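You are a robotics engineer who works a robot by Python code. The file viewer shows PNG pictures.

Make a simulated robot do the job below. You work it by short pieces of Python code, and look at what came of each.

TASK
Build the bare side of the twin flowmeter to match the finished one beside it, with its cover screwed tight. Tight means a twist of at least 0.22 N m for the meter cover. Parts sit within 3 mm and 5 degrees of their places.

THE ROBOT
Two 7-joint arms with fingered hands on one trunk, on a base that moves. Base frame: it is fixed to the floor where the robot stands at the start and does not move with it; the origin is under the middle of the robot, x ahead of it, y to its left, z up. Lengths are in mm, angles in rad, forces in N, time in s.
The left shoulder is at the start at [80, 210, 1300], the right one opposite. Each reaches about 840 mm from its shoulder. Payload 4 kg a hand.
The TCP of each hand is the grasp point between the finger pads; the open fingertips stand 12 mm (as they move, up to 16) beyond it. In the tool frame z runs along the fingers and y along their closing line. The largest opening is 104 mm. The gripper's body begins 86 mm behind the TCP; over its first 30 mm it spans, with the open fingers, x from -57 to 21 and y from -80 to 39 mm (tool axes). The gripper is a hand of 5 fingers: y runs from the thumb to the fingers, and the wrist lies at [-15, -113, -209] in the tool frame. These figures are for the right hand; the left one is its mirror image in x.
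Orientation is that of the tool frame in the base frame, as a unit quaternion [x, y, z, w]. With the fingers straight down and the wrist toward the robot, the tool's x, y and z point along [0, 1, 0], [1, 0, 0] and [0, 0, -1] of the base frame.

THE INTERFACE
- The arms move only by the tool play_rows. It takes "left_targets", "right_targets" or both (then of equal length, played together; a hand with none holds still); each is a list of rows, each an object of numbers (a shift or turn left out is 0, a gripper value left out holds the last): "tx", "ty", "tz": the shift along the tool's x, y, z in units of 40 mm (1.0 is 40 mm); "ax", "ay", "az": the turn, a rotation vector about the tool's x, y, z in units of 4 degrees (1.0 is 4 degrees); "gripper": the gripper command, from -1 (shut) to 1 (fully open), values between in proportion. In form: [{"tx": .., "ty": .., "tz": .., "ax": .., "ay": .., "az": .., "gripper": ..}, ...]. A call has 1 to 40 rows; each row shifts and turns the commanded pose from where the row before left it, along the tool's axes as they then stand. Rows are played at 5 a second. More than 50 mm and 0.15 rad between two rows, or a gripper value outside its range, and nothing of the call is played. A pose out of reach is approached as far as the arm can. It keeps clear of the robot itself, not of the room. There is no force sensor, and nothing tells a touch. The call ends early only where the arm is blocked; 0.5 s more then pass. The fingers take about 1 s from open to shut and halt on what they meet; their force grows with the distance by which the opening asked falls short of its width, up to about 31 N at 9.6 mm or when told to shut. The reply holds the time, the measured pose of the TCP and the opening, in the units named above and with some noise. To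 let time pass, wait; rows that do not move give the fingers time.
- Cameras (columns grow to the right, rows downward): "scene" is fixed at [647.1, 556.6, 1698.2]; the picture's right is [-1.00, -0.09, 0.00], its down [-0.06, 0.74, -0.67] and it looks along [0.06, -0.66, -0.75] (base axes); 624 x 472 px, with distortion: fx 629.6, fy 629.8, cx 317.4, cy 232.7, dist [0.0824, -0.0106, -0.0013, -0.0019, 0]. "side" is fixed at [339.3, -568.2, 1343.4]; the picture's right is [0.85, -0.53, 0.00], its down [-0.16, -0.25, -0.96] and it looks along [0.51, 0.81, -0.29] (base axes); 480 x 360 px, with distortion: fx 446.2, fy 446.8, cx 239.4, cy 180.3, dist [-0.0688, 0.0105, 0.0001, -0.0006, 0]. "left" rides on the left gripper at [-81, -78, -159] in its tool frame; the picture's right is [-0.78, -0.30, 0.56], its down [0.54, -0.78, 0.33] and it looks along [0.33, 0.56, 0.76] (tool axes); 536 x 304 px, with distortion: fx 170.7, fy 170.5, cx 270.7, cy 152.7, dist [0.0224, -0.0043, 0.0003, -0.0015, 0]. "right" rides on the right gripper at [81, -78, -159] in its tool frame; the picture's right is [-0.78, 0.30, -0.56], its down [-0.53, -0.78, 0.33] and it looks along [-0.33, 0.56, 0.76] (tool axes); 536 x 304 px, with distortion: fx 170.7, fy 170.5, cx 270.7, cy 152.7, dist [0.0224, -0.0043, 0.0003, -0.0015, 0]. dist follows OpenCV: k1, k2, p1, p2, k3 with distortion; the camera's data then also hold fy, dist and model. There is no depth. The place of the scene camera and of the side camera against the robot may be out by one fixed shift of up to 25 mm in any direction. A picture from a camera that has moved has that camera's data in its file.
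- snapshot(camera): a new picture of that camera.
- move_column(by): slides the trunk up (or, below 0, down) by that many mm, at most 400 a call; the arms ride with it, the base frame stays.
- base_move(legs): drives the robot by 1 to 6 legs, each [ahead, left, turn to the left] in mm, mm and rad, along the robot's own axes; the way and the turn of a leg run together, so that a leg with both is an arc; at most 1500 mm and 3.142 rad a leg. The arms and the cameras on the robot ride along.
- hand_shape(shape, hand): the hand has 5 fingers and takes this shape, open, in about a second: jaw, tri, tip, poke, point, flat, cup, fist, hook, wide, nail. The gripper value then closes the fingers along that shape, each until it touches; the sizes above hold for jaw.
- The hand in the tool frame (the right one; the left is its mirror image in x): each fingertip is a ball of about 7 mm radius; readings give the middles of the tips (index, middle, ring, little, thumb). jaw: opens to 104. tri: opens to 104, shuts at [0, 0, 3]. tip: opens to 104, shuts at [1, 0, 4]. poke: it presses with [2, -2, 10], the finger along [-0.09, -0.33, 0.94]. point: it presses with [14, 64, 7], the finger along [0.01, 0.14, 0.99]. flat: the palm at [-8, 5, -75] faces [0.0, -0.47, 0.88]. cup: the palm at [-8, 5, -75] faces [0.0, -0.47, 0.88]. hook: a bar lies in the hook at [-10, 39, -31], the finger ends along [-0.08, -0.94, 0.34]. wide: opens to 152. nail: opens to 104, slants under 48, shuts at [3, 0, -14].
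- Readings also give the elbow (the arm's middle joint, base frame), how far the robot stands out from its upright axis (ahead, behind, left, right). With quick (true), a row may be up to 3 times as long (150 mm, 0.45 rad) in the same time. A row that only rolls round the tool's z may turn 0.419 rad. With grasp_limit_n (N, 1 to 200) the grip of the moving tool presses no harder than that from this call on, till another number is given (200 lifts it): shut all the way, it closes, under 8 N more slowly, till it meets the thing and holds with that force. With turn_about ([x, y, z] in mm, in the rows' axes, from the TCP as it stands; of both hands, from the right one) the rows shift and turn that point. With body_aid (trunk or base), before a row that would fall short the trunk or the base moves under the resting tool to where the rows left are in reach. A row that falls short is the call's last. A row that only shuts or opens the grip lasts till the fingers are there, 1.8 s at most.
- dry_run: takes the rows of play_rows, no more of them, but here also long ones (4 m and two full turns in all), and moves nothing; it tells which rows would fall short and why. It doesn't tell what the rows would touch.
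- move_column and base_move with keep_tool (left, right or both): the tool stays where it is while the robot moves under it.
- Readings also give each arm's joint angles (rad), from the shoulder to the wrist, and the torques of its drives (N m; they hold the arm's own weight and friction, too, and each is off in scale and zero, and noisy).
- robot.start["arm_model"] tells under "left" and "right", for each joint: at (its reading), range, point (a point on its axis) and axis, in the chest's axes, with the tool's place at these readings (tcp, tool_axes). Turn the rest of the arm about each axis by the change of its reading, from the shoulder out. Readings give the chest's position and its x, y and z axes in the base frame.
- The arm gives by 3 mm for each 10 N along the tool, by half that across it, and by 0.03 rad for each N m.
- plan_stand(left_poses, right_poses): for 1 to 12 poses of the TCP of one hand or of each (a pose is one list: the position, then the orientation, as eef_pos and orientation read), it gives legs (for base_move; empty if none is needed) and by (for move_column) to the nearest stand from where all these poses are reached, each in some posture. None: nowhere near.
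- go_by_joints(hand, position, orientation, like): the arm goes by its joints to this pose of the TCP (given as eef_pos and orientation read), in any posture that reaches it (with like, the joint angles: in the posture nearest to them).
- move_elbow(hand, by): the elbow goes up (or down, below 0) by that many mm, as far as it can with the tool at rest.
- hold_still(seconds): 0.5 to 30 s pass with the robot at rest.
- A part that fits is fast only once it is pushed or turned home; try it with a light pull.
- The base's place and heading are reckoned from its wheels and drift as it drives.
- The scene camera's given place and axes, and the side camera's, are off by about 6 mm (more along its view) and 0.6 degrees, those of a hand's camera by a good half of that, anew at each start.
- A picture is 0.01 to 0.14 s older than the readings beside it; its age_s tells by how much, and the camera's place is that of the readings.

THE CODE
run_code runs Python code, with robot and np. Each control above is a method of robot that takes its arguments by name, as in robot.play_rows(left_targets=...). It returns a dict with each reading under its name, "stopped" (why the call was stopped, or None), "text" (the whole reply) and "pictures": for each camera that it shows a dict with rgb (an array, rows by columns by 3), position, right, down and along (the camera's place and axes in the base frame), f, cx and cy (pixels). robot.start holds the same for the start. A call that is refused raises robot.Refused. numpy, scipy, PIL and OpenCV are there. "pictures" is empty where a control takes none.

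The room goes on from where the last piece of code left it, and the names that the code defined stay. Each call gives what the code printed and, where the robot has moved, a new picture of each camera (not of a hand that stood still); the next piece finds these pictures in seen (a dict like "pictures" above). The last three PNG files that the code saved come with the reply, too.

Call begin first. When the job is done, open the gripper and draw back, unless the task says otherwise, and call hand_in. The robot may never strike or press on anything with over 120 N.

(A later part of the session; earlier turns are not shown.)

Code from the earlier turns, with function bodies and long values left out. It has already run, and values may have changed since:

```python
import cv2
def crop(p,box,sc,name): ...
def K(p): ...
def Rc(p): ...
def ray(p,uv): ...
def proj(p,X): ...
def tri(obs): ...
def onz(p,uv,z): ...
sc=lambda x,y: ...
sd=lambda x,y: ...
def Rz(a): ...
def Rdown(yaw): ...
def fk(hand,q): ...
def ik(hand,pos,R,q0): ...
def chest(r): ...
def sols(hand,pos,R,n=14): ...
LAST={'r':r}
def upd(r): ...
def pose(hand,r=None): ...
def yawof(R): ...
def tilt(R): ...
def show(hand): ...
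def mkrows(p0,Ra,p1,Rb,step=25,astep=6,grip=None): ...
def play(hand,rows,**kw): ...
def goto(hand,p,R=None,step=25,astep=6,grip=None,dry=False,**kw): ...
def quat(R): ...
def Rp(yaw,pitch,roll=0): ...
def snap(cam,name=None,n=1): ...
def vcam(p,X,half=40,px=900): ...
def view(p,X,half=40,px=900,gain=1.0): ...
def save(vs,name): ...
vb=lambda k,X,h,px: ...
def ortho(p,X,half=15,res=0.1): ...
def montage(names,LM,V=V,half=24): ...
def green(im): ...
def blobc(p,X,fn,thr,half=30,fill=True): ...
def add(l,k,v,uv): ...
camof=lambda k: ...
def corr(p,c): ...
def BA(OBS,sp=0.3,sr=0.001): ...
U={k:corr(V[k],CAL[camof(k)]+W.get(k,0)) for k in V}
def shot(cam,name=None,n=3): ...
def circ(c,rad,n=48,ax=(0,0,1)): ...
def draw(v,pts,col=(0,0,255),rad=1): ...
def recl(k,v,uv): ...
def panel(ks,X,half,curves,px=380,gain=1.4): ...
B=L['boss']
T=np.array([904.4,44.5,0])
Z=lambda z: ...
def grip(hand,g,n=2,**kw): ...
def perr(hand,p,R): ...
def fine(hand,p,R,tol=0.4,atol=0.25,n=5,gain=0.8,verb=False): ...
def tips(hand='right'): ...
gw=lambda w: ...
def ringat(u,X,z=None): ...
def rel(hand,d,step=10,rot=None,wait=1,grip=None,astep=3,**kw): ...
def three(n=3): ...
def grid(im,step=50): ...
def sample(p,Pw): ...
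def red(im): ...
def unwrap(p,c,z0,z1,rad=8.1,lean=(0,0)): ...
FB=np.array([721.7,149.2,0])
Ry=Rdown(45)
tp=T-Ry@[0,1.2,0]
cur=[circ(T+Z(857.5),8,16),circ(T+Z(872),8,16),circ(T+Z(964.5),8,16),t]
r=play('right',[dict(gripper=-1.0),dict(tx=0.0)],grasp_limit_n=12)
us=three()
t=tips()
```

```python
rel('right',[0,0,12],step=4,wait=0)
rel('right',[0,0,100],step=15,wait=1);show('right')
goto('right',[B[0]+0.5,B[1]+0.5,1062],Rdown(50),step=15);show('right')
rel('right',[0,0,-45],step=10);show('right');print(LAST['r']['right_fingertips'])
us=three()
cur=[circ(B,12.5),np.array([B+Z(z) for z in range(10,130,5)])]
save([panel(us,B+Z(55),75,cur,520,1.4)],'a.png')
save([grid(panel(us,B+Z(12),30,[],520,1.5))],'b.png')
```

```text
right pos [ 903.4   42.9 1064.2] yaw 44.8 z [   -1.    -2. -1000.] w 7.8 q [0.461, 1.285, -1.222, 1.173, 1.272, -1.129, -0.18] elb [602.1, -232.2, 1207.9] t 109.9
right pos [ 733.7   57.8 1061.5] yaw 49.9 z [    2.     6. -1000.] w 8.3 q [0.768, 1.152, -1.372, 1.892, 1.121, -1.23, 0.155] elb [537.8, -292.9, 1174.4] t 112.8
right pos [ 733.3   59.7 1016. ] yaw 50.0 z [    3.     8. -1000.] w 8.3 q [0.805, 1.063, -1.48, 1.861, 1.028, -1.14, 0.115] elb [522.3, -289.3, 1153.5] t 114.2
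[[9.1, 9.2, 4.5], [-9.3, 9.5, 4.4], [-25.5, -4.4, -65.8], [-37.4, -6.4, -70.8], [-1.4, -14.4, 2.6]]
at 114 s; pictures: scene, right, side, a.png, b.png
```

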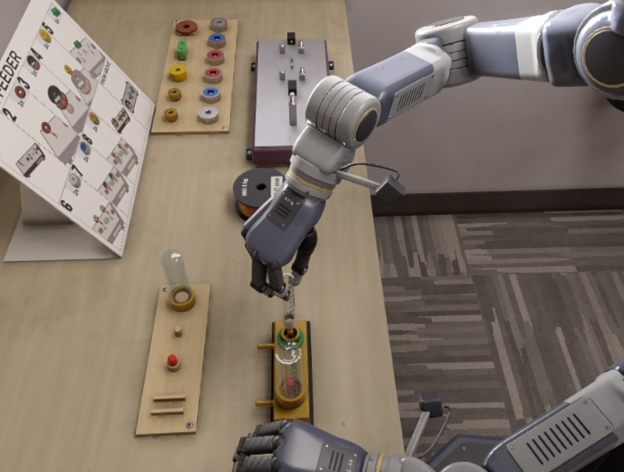

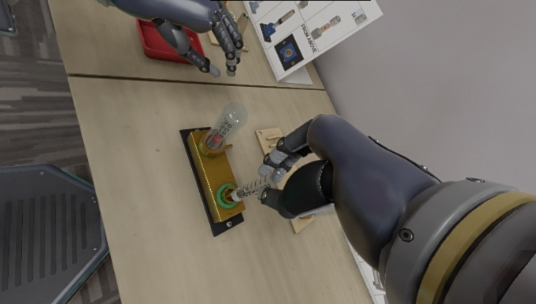

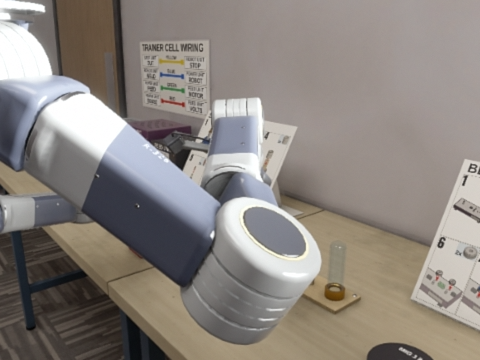

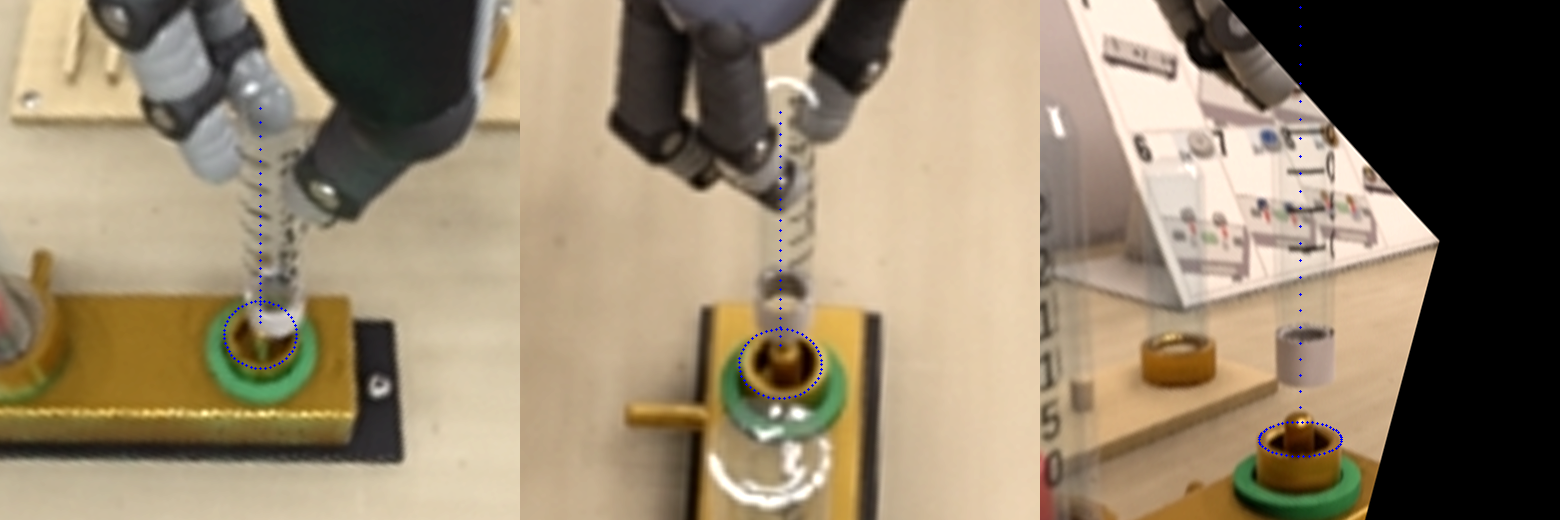

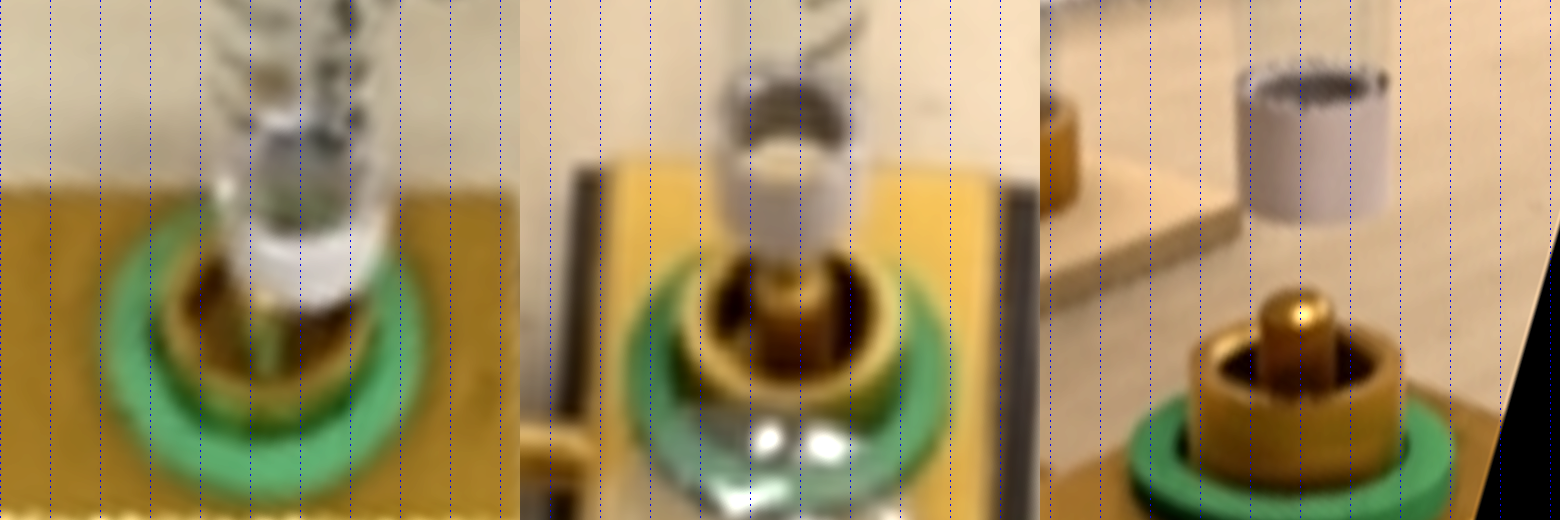

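```python
def slab(p,c,z0,z1,half=22,rx=0.09,rz=0.2,gain=1.5,marks=(-8,0,8)):
    c=np.array([c[0],c[1],0.]);a=c-np.array([*p['position'][:2],0]);a/=np.linalg.norm(a);rt=np.cross(a,[0,0,1.])
    S,ZZ=np.meshgrid(np.arange(-half,half,rx),np.arange(z1,z0,-rz))
    im=np.clip(sample(p,c+S[...,None]*rt+ZZ[...,None]*np.array([0,0,1.]))*gain,0,255).astype(np.uint8)
    for m in marks: im[::7,int(round((m+half)/rx))]=(0,0,255);im[1::7,int(round((m+half)/rx))]=(0,0,255)
    for z in range(int(np.ceil(z0/10)*10),int(z1),10):
        i=min(int((z1-z)/rz),im.shape[0]-1);im[i,:12]=(255,0,0);cv2.putText(im,str(z),(14,i+4),0,.4,(255,0,0))
    cv2.putText(im,'rt %.2f %.2f'%tuple(rt[:2]),(60,14),0,.5,(255,0,0));return im
rel('right',[2.1,1.6,-5],rot=[1.6,2.0,0],step=3,astep=1);show('right')
us=three(5)
save([slab(u,B,875,1040,half=25,rx=.1) for u in us],'a.png')
```

```text
right pos [ 734.9   60.6 1010.7] yaw 50.1 z [ -37.   33. -999.] w 7.4 q [0.801, 1.051, -1.471, 1.82, 1.079, -1.131, 0.079] elb [520.8, -288.7, 1147.4] t 115.1
at 115 s; pictures: scene, right, side, a.png
```

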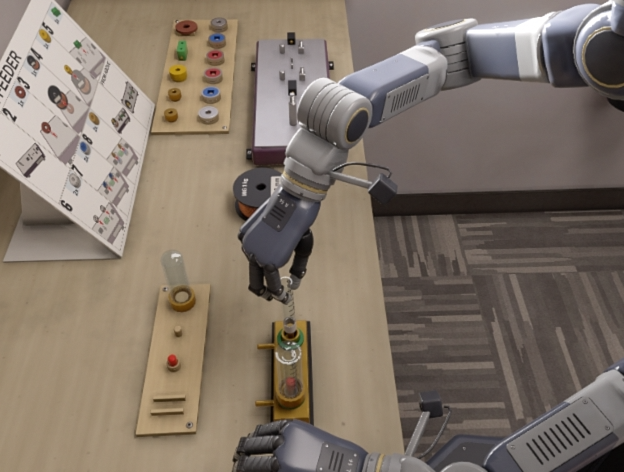

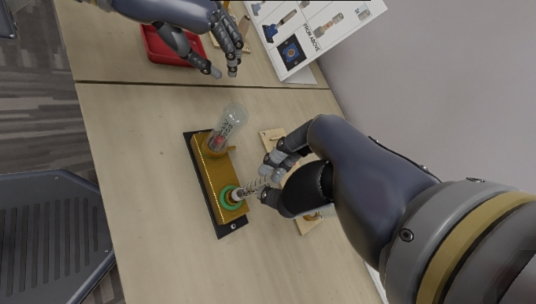

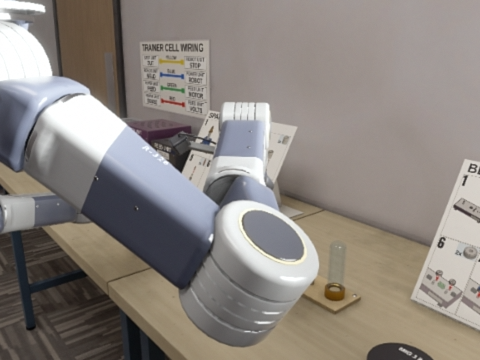

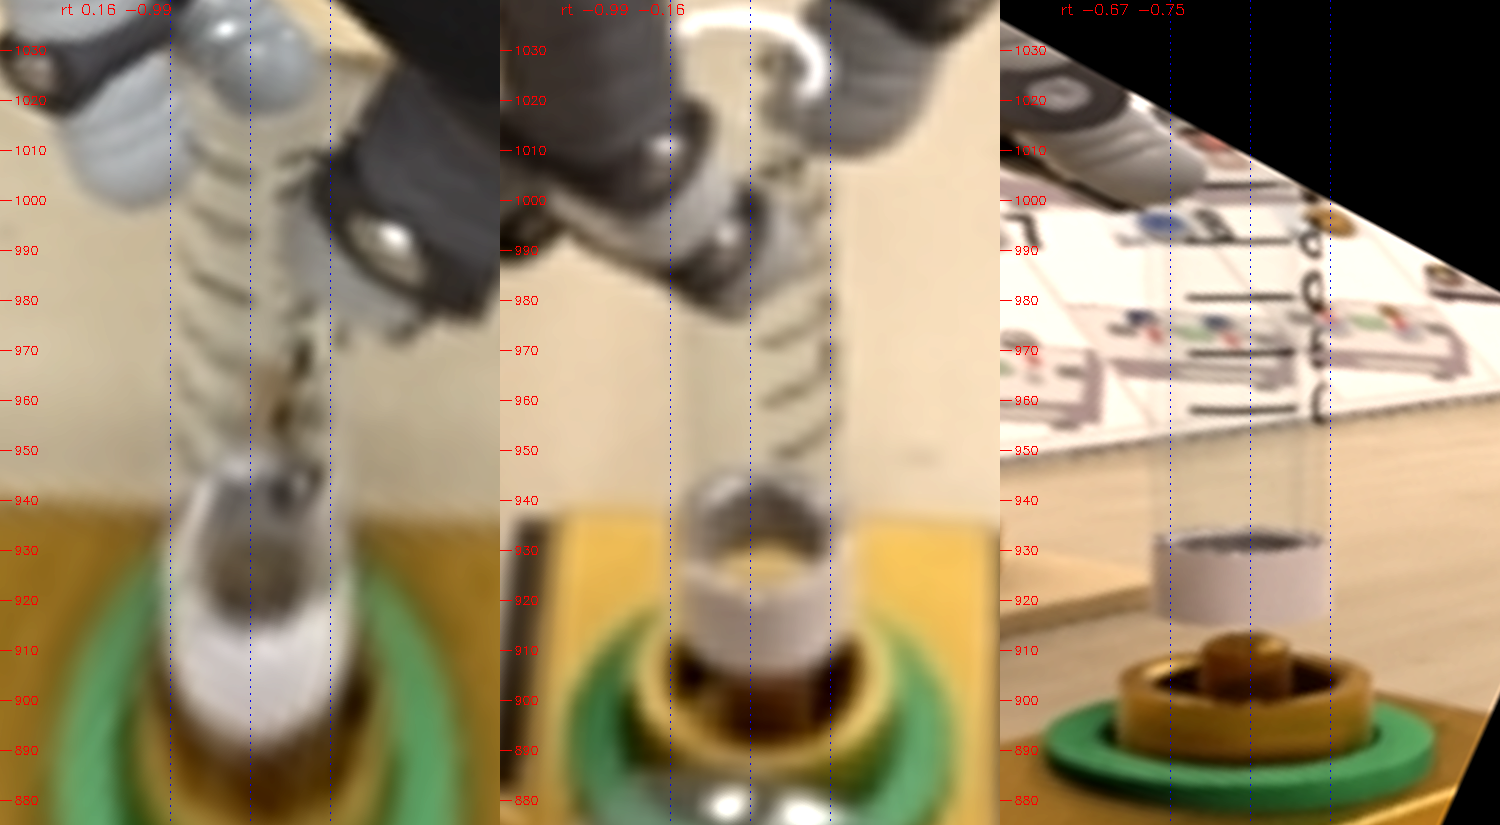

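```python
rel('right',[-1.5,-1.2,-1],rot=[0.35,-1.2,0],step=3,astep=1)
rel('right',[0,0,-7],step=2);show('right')
us=three(5)
save([slab(u,B,875,1040,half=25,rx=.1) for u in us],'a.png')
```

```text
right pos [ 735.3   58.1 1002.3] yaw 50.0 z [ -15.   35. -999.] w 7.4 q [0.826, 1.023, -1.497, 1.829, 1.04, -1.103, 0.068] elb [514.3, -288.2, 1143.2] t 116.9
at 117 s; pictures: scene, right, side, a.png
```

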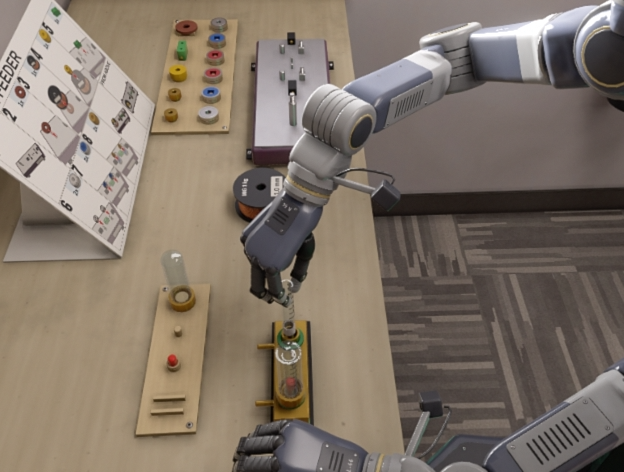

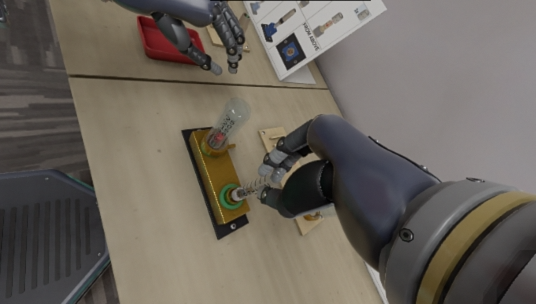

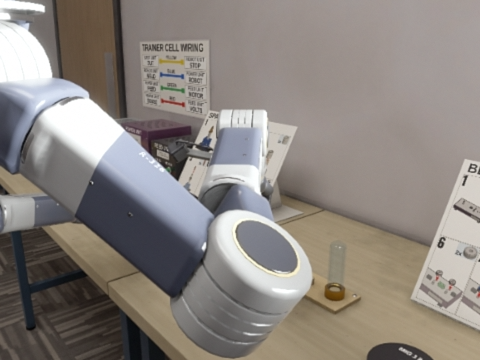

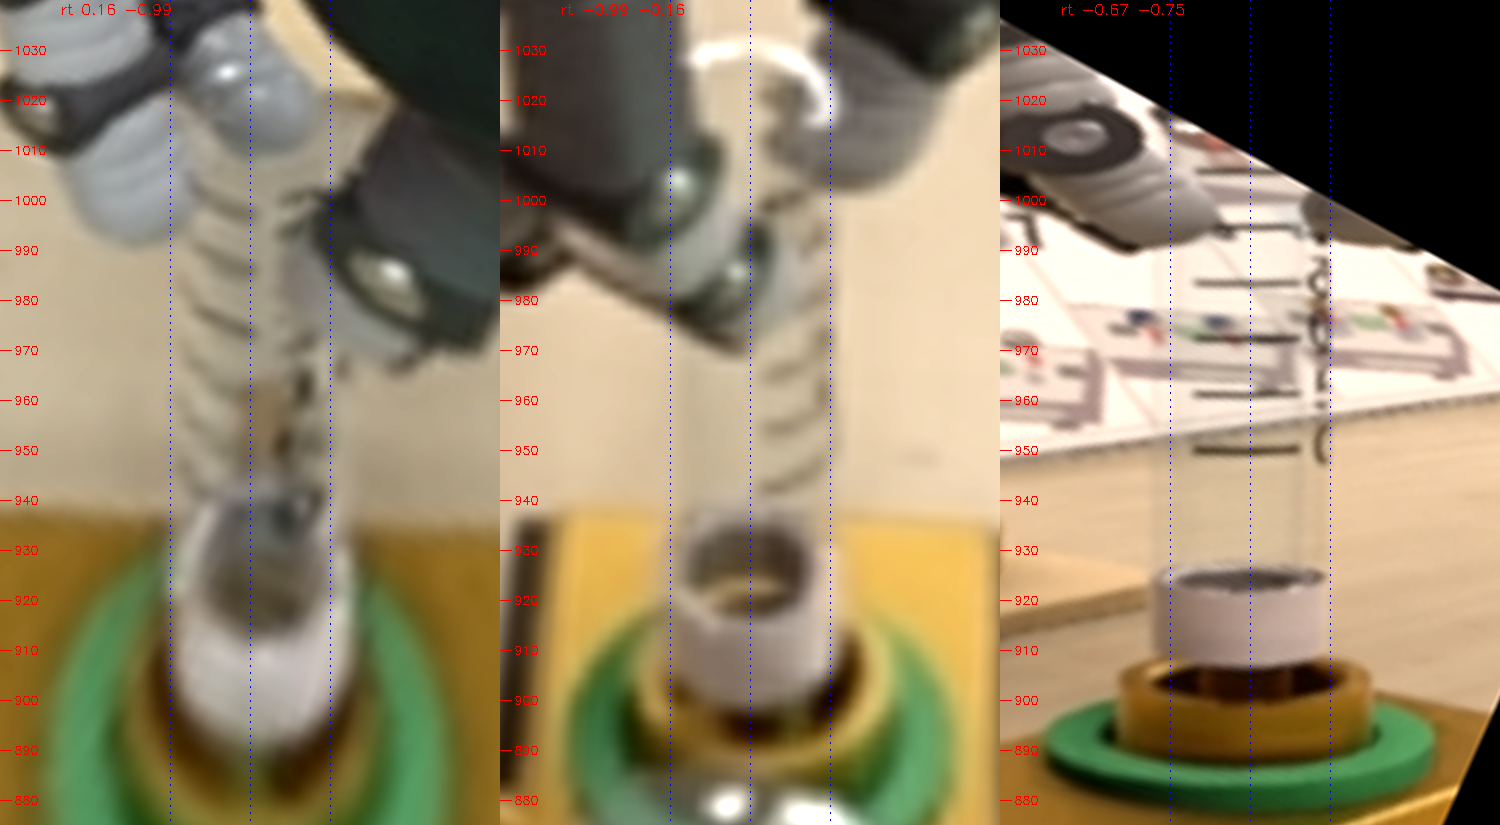

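```python
rel('right',[-1.1,0.45,-1],step=3)
rel('right',[0,0,-2.5],step=1.5);show('right')
us=three(5)
save([slab(u,B,875,1040,half=25,rx=.1) for u in us],'a.png')
```

```text
right pos [733.1  59.3 999.4] yaw 50.1 z [ -13.   34. -999.] w 7.4 q [0.834, 1.012, -1.508, 1.836, 1.028, -1.098, 0.068] elb [511.5, -291.7, 1141.7] t 118.3
at 118 s; pictures: scene, right, side, a.png
```

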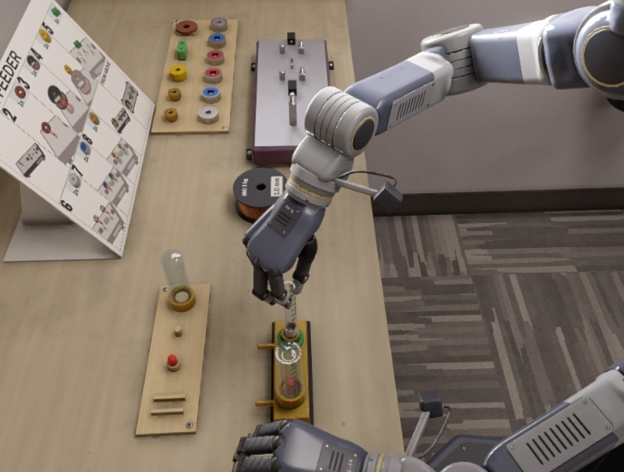

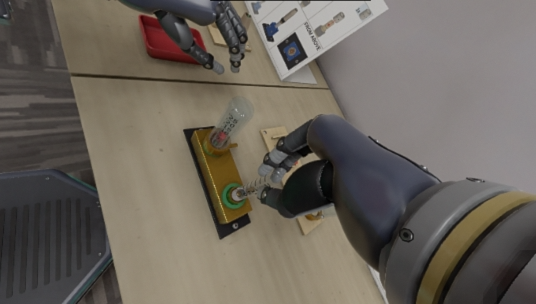

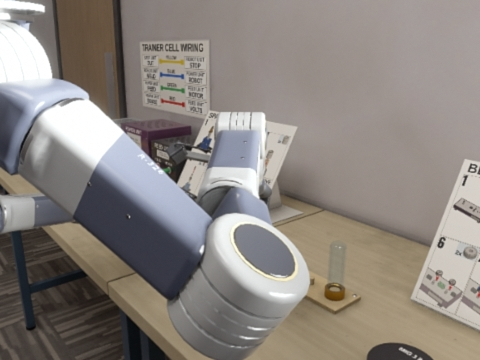

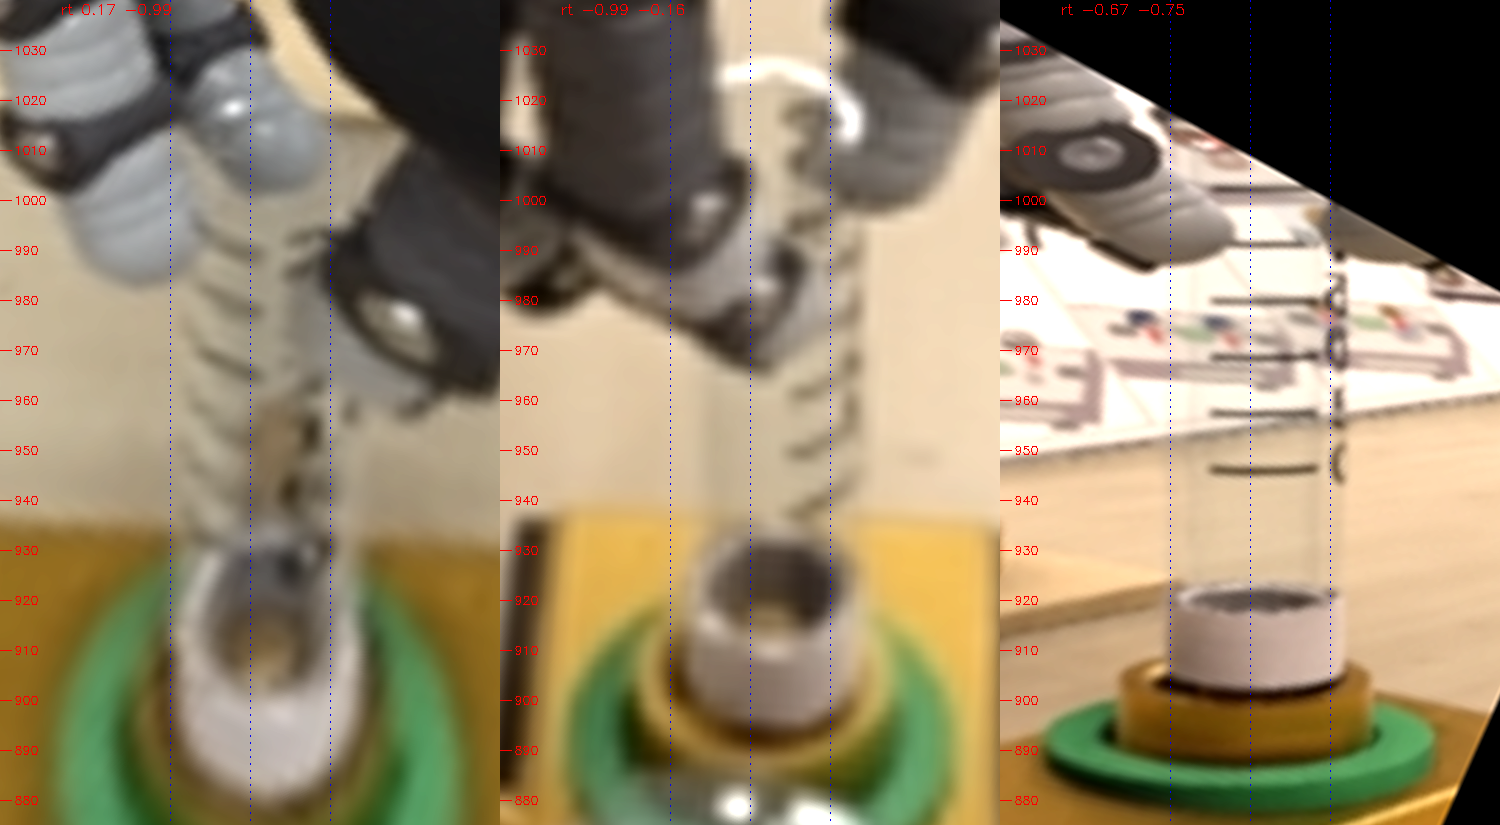

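```python
rel('right',[0.8,0.5,0],step=3);show('right')
us=three(5)
save([slab(u,B,875,960,half=25,rx=.1) for u in us],'a.png')
```

```text
right pos [733.4  59.3 999.6] yaw 50.1 z [ -13.   34. -999.] w 7.4 q [0.831, 1.014, -1.504, 1.833, 1.03, -1.098, 0.066] elb [508.3, -287.4, 1138.7] t 118.8
at 119 s; pictures: scene, side, a.png
```

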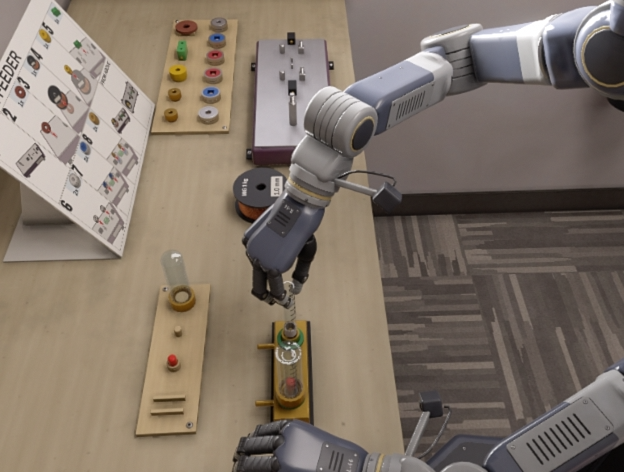

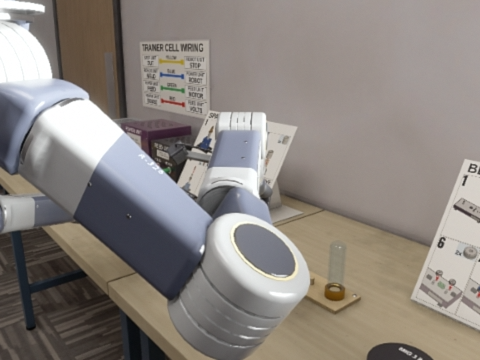

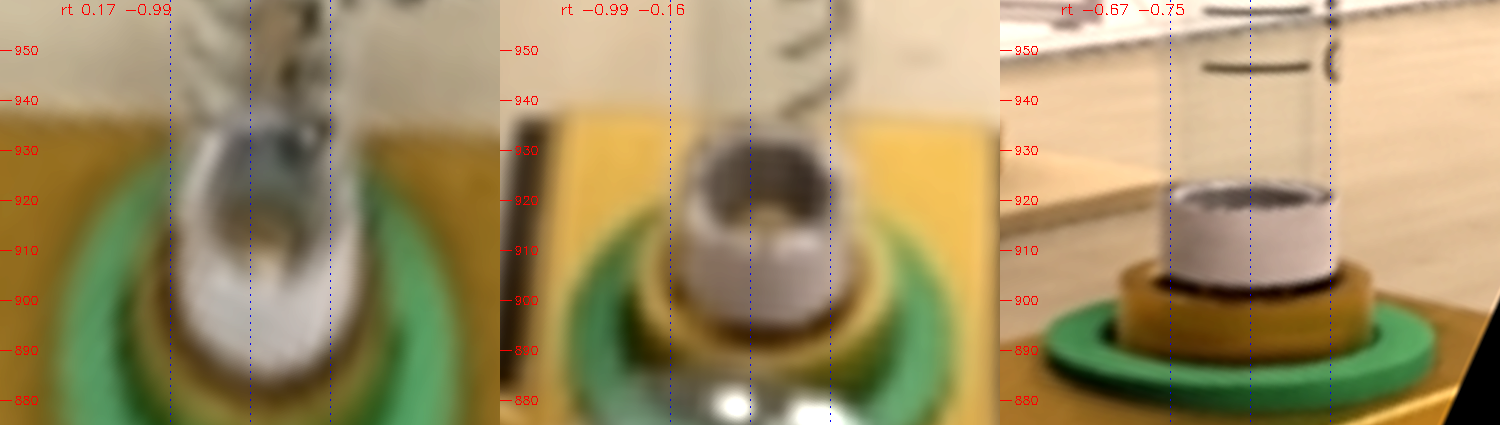

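```python
rel('right',[0.3,0.45,-1],step=3,wait=0)
rel('right',[0,0,-5],step=1);show('right')
us=three(3)
save([slab(u,B,875,1030,half=25,rx=.1) for u in us],'a.png')
```

```text
right pos [733.6  61.2 994.4] yaw 50.1 z [ -13.   34. -999.] w 7.4 q [0.826, 1.004, -1.513, 1.826, 1.018, -1.089, 0.068] elb [513.0, -286.8, 1138.8] t 120.5
at 121 s; pictures: scene, right, side, a.png
```

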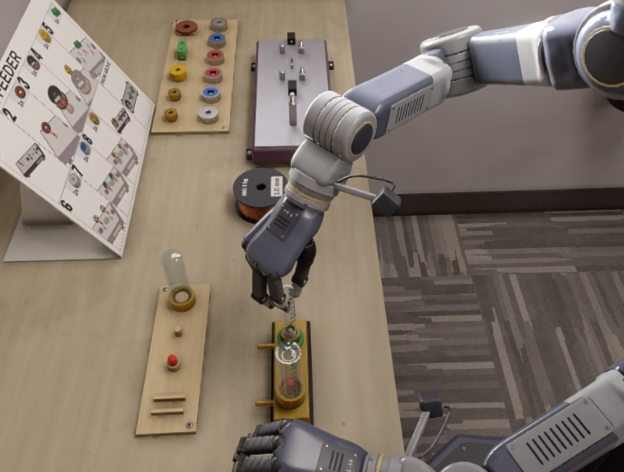

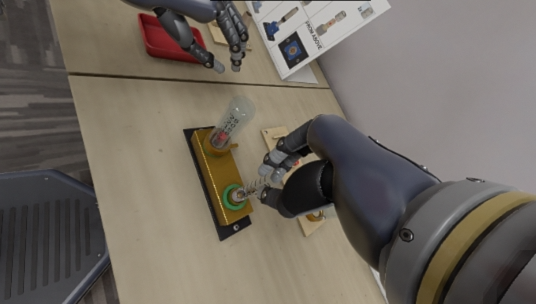

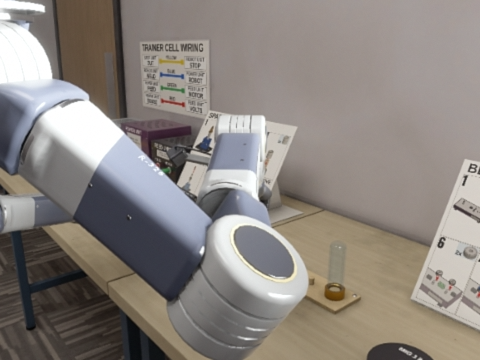

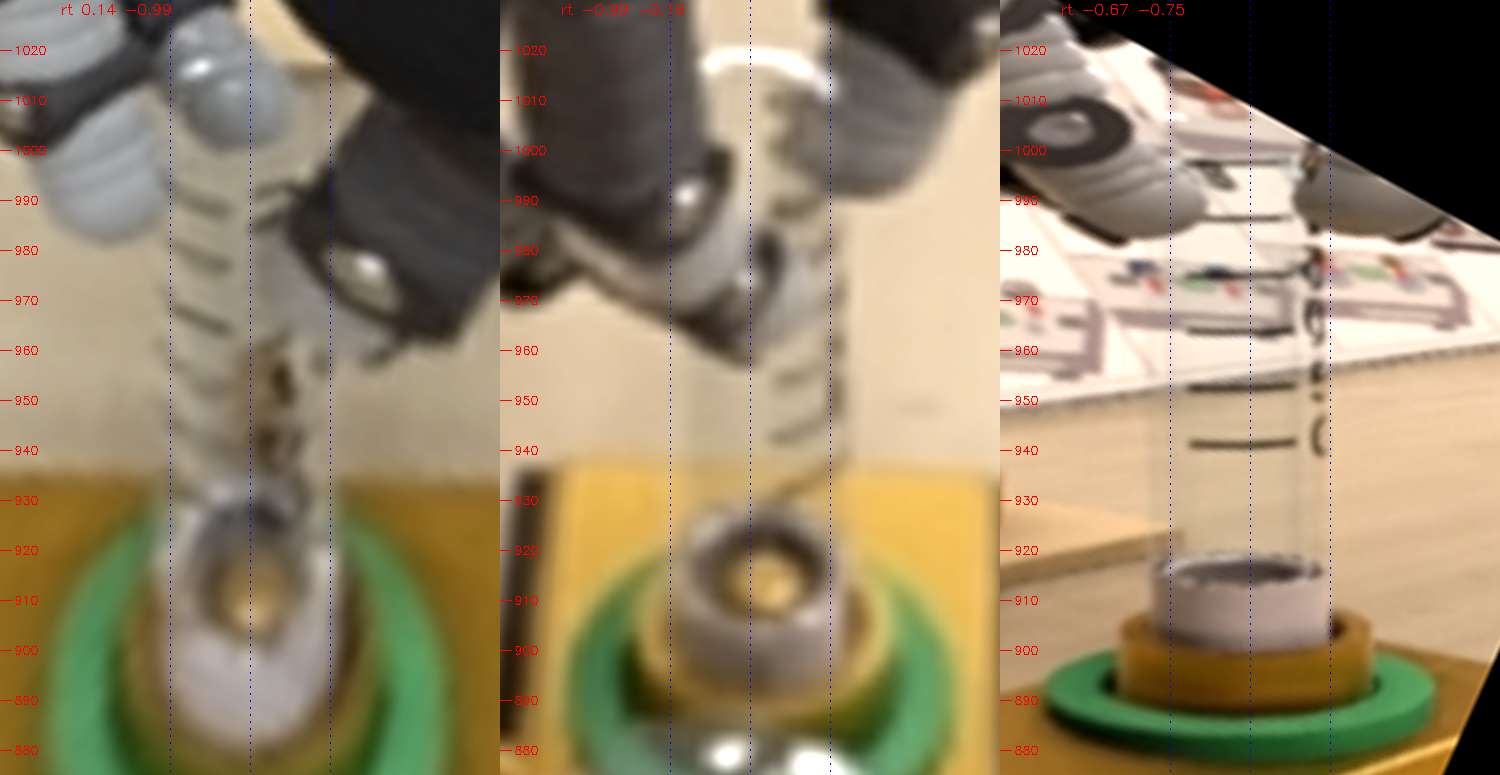

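```python
rel('right',[0,-0.6,-9],step=1.5);show('right');print(LAST['r']['right_joint torques'])
l1=shot('left')
rel('right',[0,0,-3],step=1);show('right');print(LAST['r']['right_joint torques'])
l2=shot('left')
save([slab(l1,B,875,1020,half=22,rx=.1),slab(l2,B,875,1020,half=22,rx=.1),slab(l2,FB,875,1020,half=22,rx=.1)],'a.png')
```

```text
right pos [734.9  60.1 985.5] yaw 50.1 z [ -13.   34. -999.] w 7.4 q [0.836, 0.983, -1.532, 1.81, 1.004, -1.07, 0.049] elb [506.0, -283.5, 1133.8] t 122.2
[0.92, 6.98, 4.54, 3.27, -0.01, 0.7, -0.07]
right pos [734.   61.3 982.2] yaw 50.1 z [ -15.   35. -999.] w 6.4 q [0.84, 0.974, -1.539, 1.808, 0.993, -1.063, 0.047] elb [506.3, -284.5, 1130.5] t 123.7
[0.37, 6.5, 3.91, 2.76, -0.07, 0.24, -0.07]
at 124 s; pictures: scene, right, side, a.png
```

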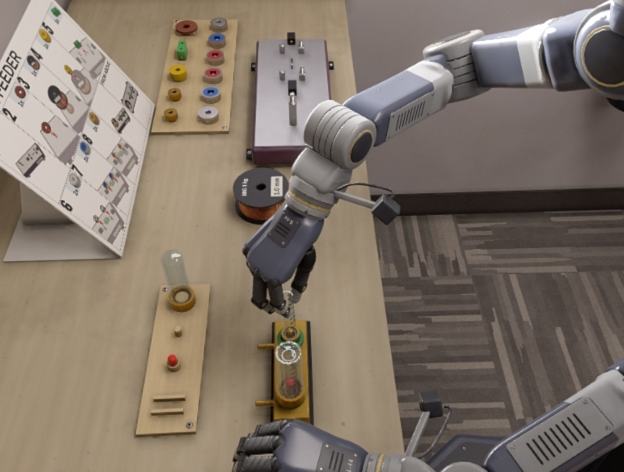

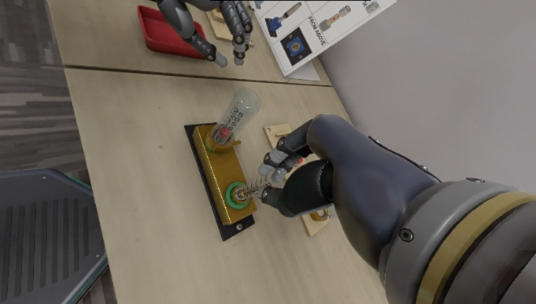

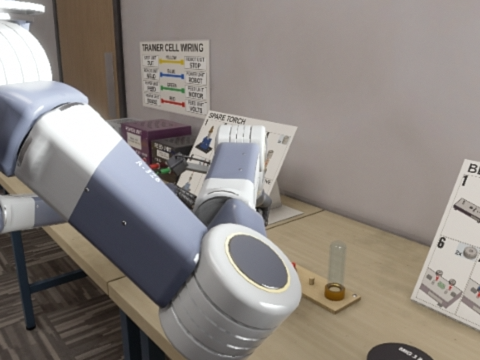

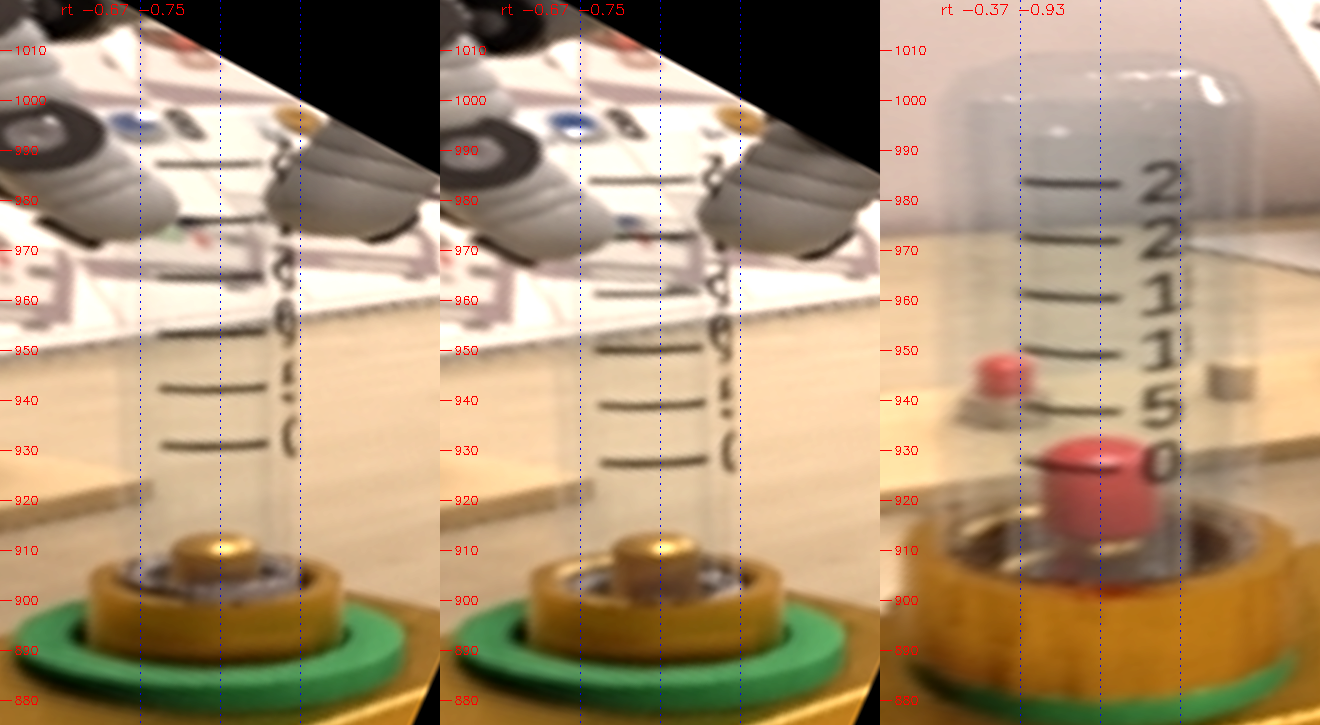

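```python
rel('right',[-0.6,-0.9,-3],step=1);show('right');print(LAST['r']['right_joint torques'],LAST['r']['right_fingertips'])
us=three(3)
save([slab(u,B,875,1020,half=25,rx=.1) for u in us],'a.png')
```

```text
right pos [732.7  59.5 981.3] yaw 50.0 z [ -12.   38. -999.] w 6.5 q [0.848, 0.969, -1.545, 1.812, 0.993, -1.059, 0.042] elb [505.2, -286.3, 1129.1] t 124.7
[1.06, 5.91, 2.54, 2.34, -0.26, -0.2, -0.12] [[9.1, 9.2, 4.5], [-10.5, 11.0, 3.9], [-25.5, -4.4, -65.8], [-37.4, -6.4, -70.8], [-0.1, -12.9, 3.0]]
at 125 s; pictures: scene, side, a.png
```

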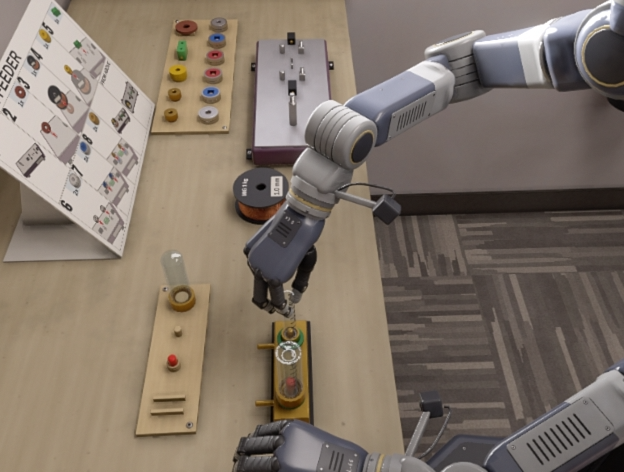

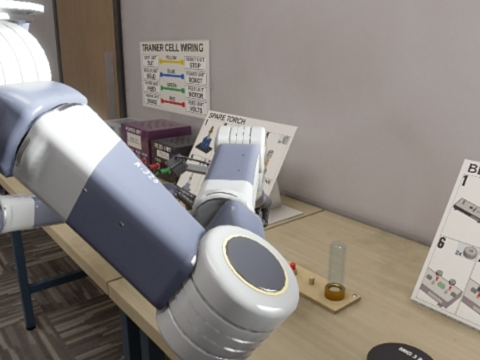

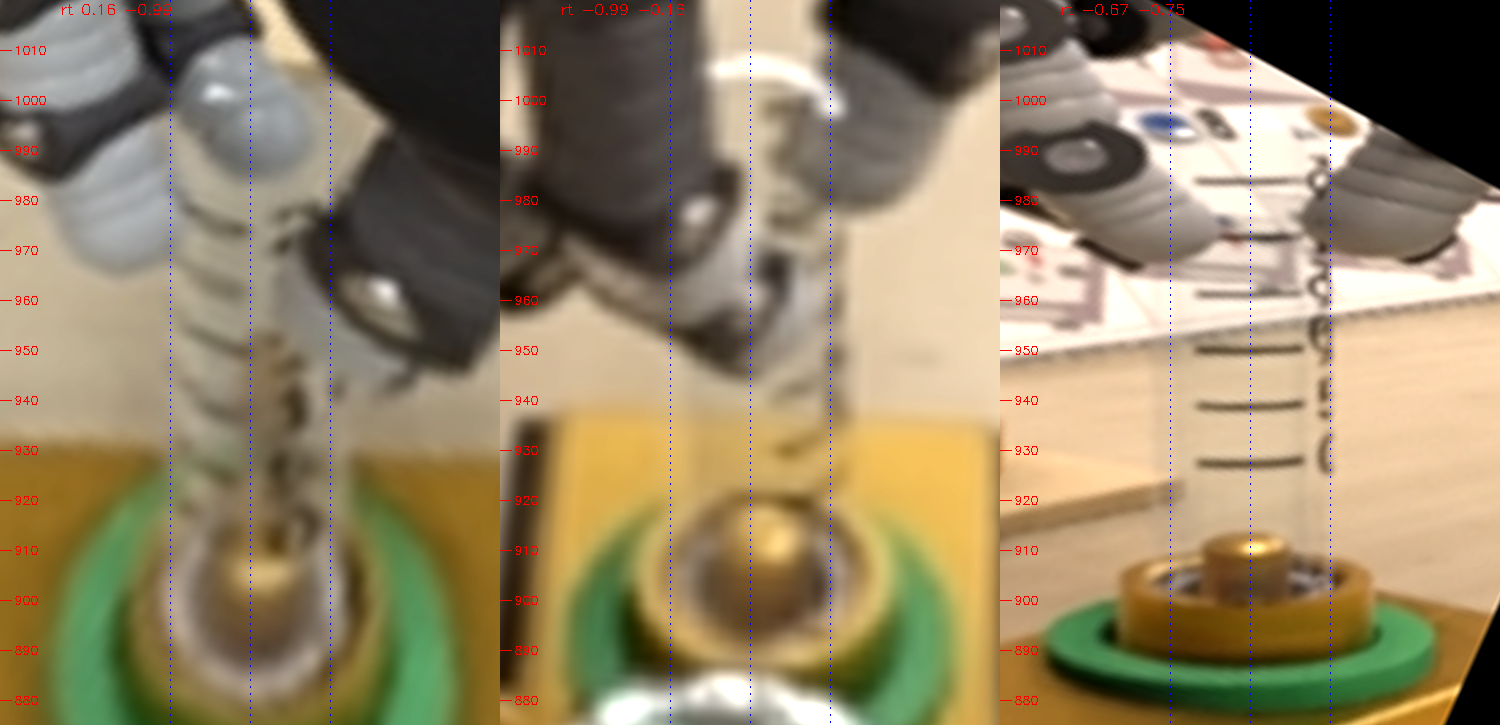

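```python
rel('right',[0,0,1.5],step=2,wait=0)
grip('right',gw(36),3,grasp_limit_n=200);show('right')
rel('right',[0,0,60],step=10);show('right')
us=three(5);U['t_r'],U['t_s'],U['t_l']=us
save([slab(u,B,875,1020,half=25,rx=.1,gain=1.2) for u in us],'a.png')
a=np.hstack([unwrap(us[2],FB,887.5+35,887.5+110,8.7),unwrap(us[2],B+[0.3,0.3,0],887.5+35,887.5+110,8.7),unwrap(us[0],FB,887.5+35,887.5+110,8.7),unwrap(us[0],B,887.5+35,887.5+110,8.7)])
save([a],'b.png')
```

```text
right pos [733.   58.2 978.5] yaw 50.0 z [ -15.   35. -999.] w 35.5 q [0.85, 0.969, -1.545, 1.81, 0.993, -1.061, 0.04] elb [504.0, -285.1, 1129.8] t 127.1
right pos [ 732.9   59.7 1037.9] yaw 50.0 z [ -15.   35. -999.] w 35.5 q [0.798, 1.084, -1.417, 1.866, 1.098, -1.175, 0.108] elb [524.8, -292.2, 1157.7] t 128.7
at 129 s; pictures: scene, right, side, a.png, b.png
```

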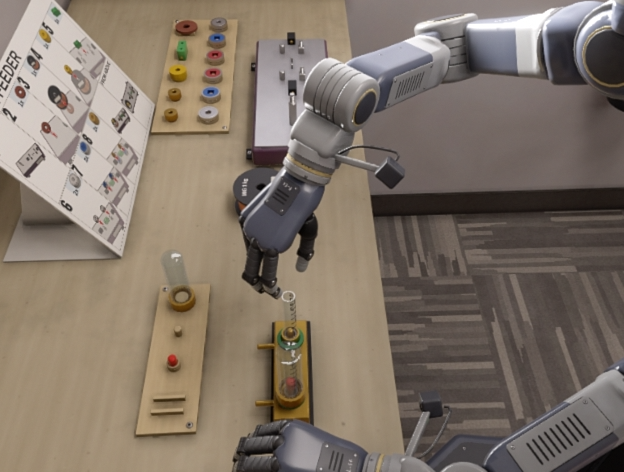

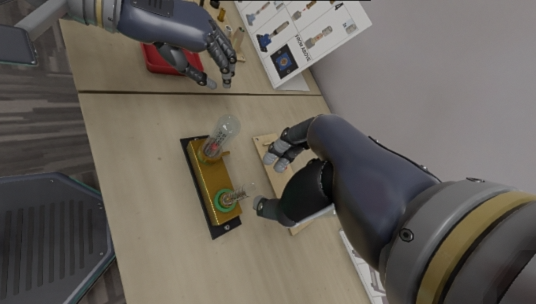

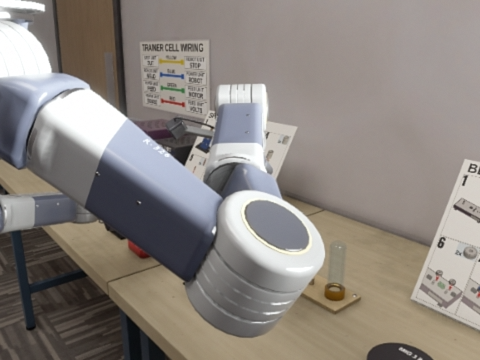

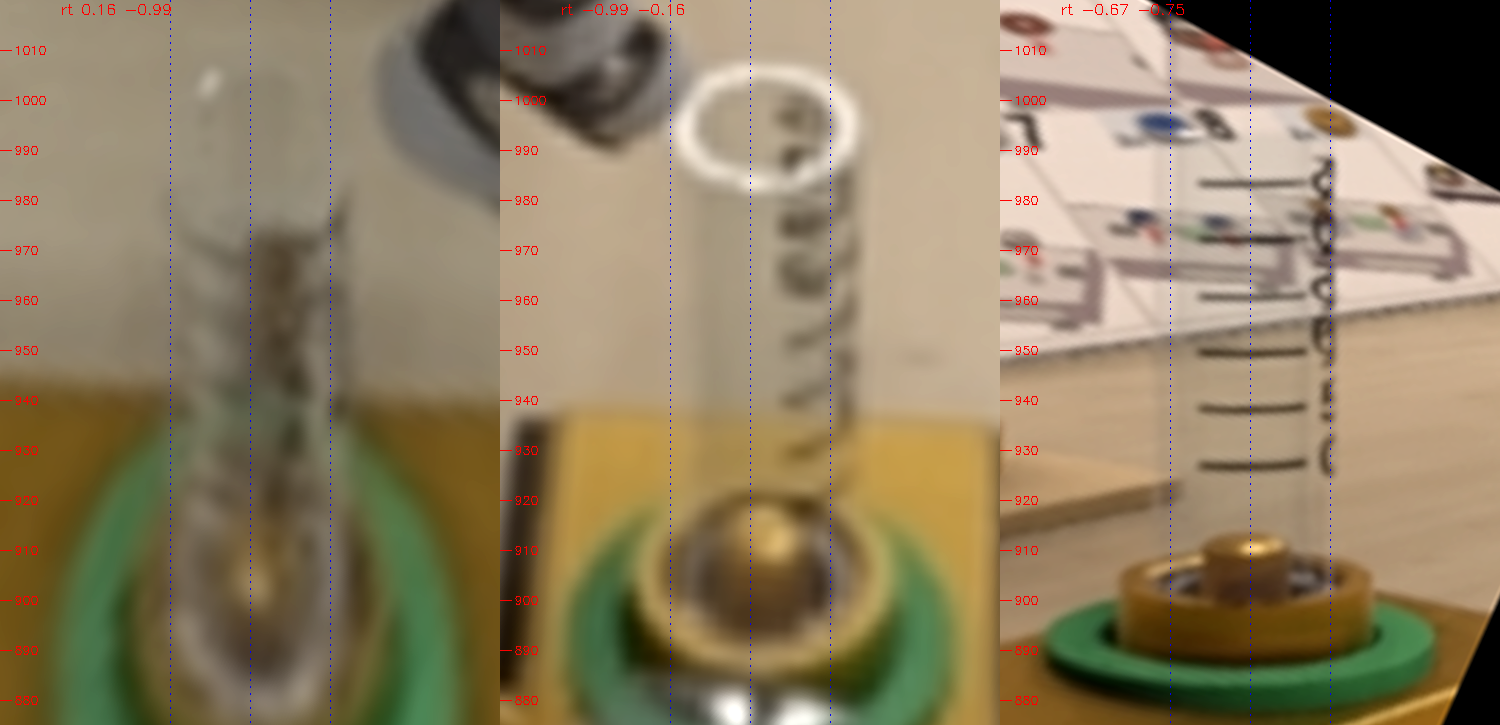

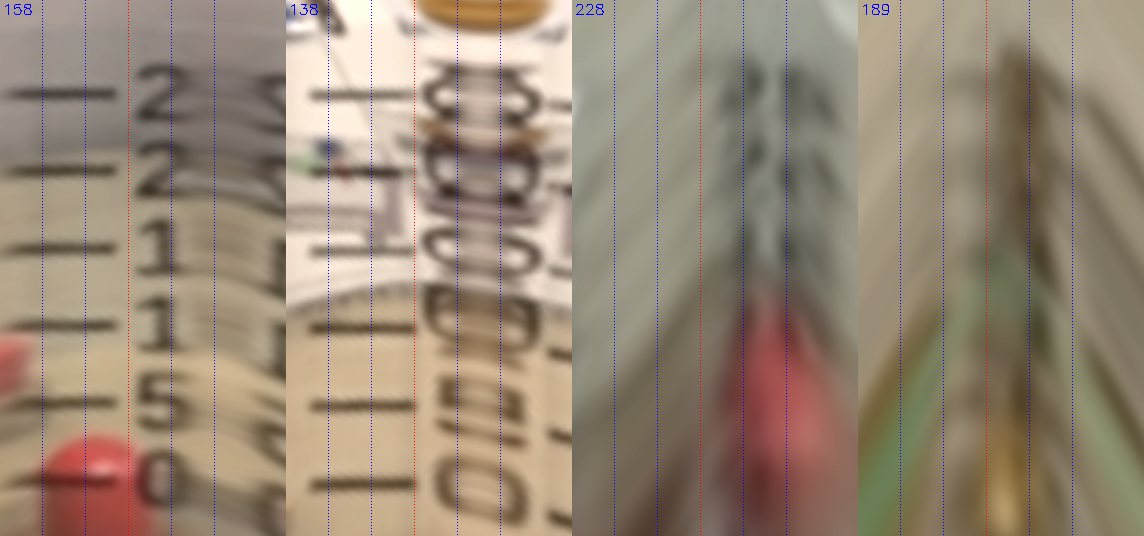

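```python
rel('right',[0,0.2,-57],step=8);show('right')
us=three(3)
im1=np.hstack([slab(u,B,940,1020,half=30,rx=.12,gain=1.2) for u in us])
save([im1],'a.png')
```

```text
right pos [733.8  58.8 982.7] yaw 50.0 z [ -15.   35. -999.] w 35.5 q [0.843, 0.976, -1.539, 1.81, 0.998, -1.065, 0.044] elb [504.3, -286.8, 1133.8] t 130.8
at 131 s; pictures: scene, right, side, a.png
```

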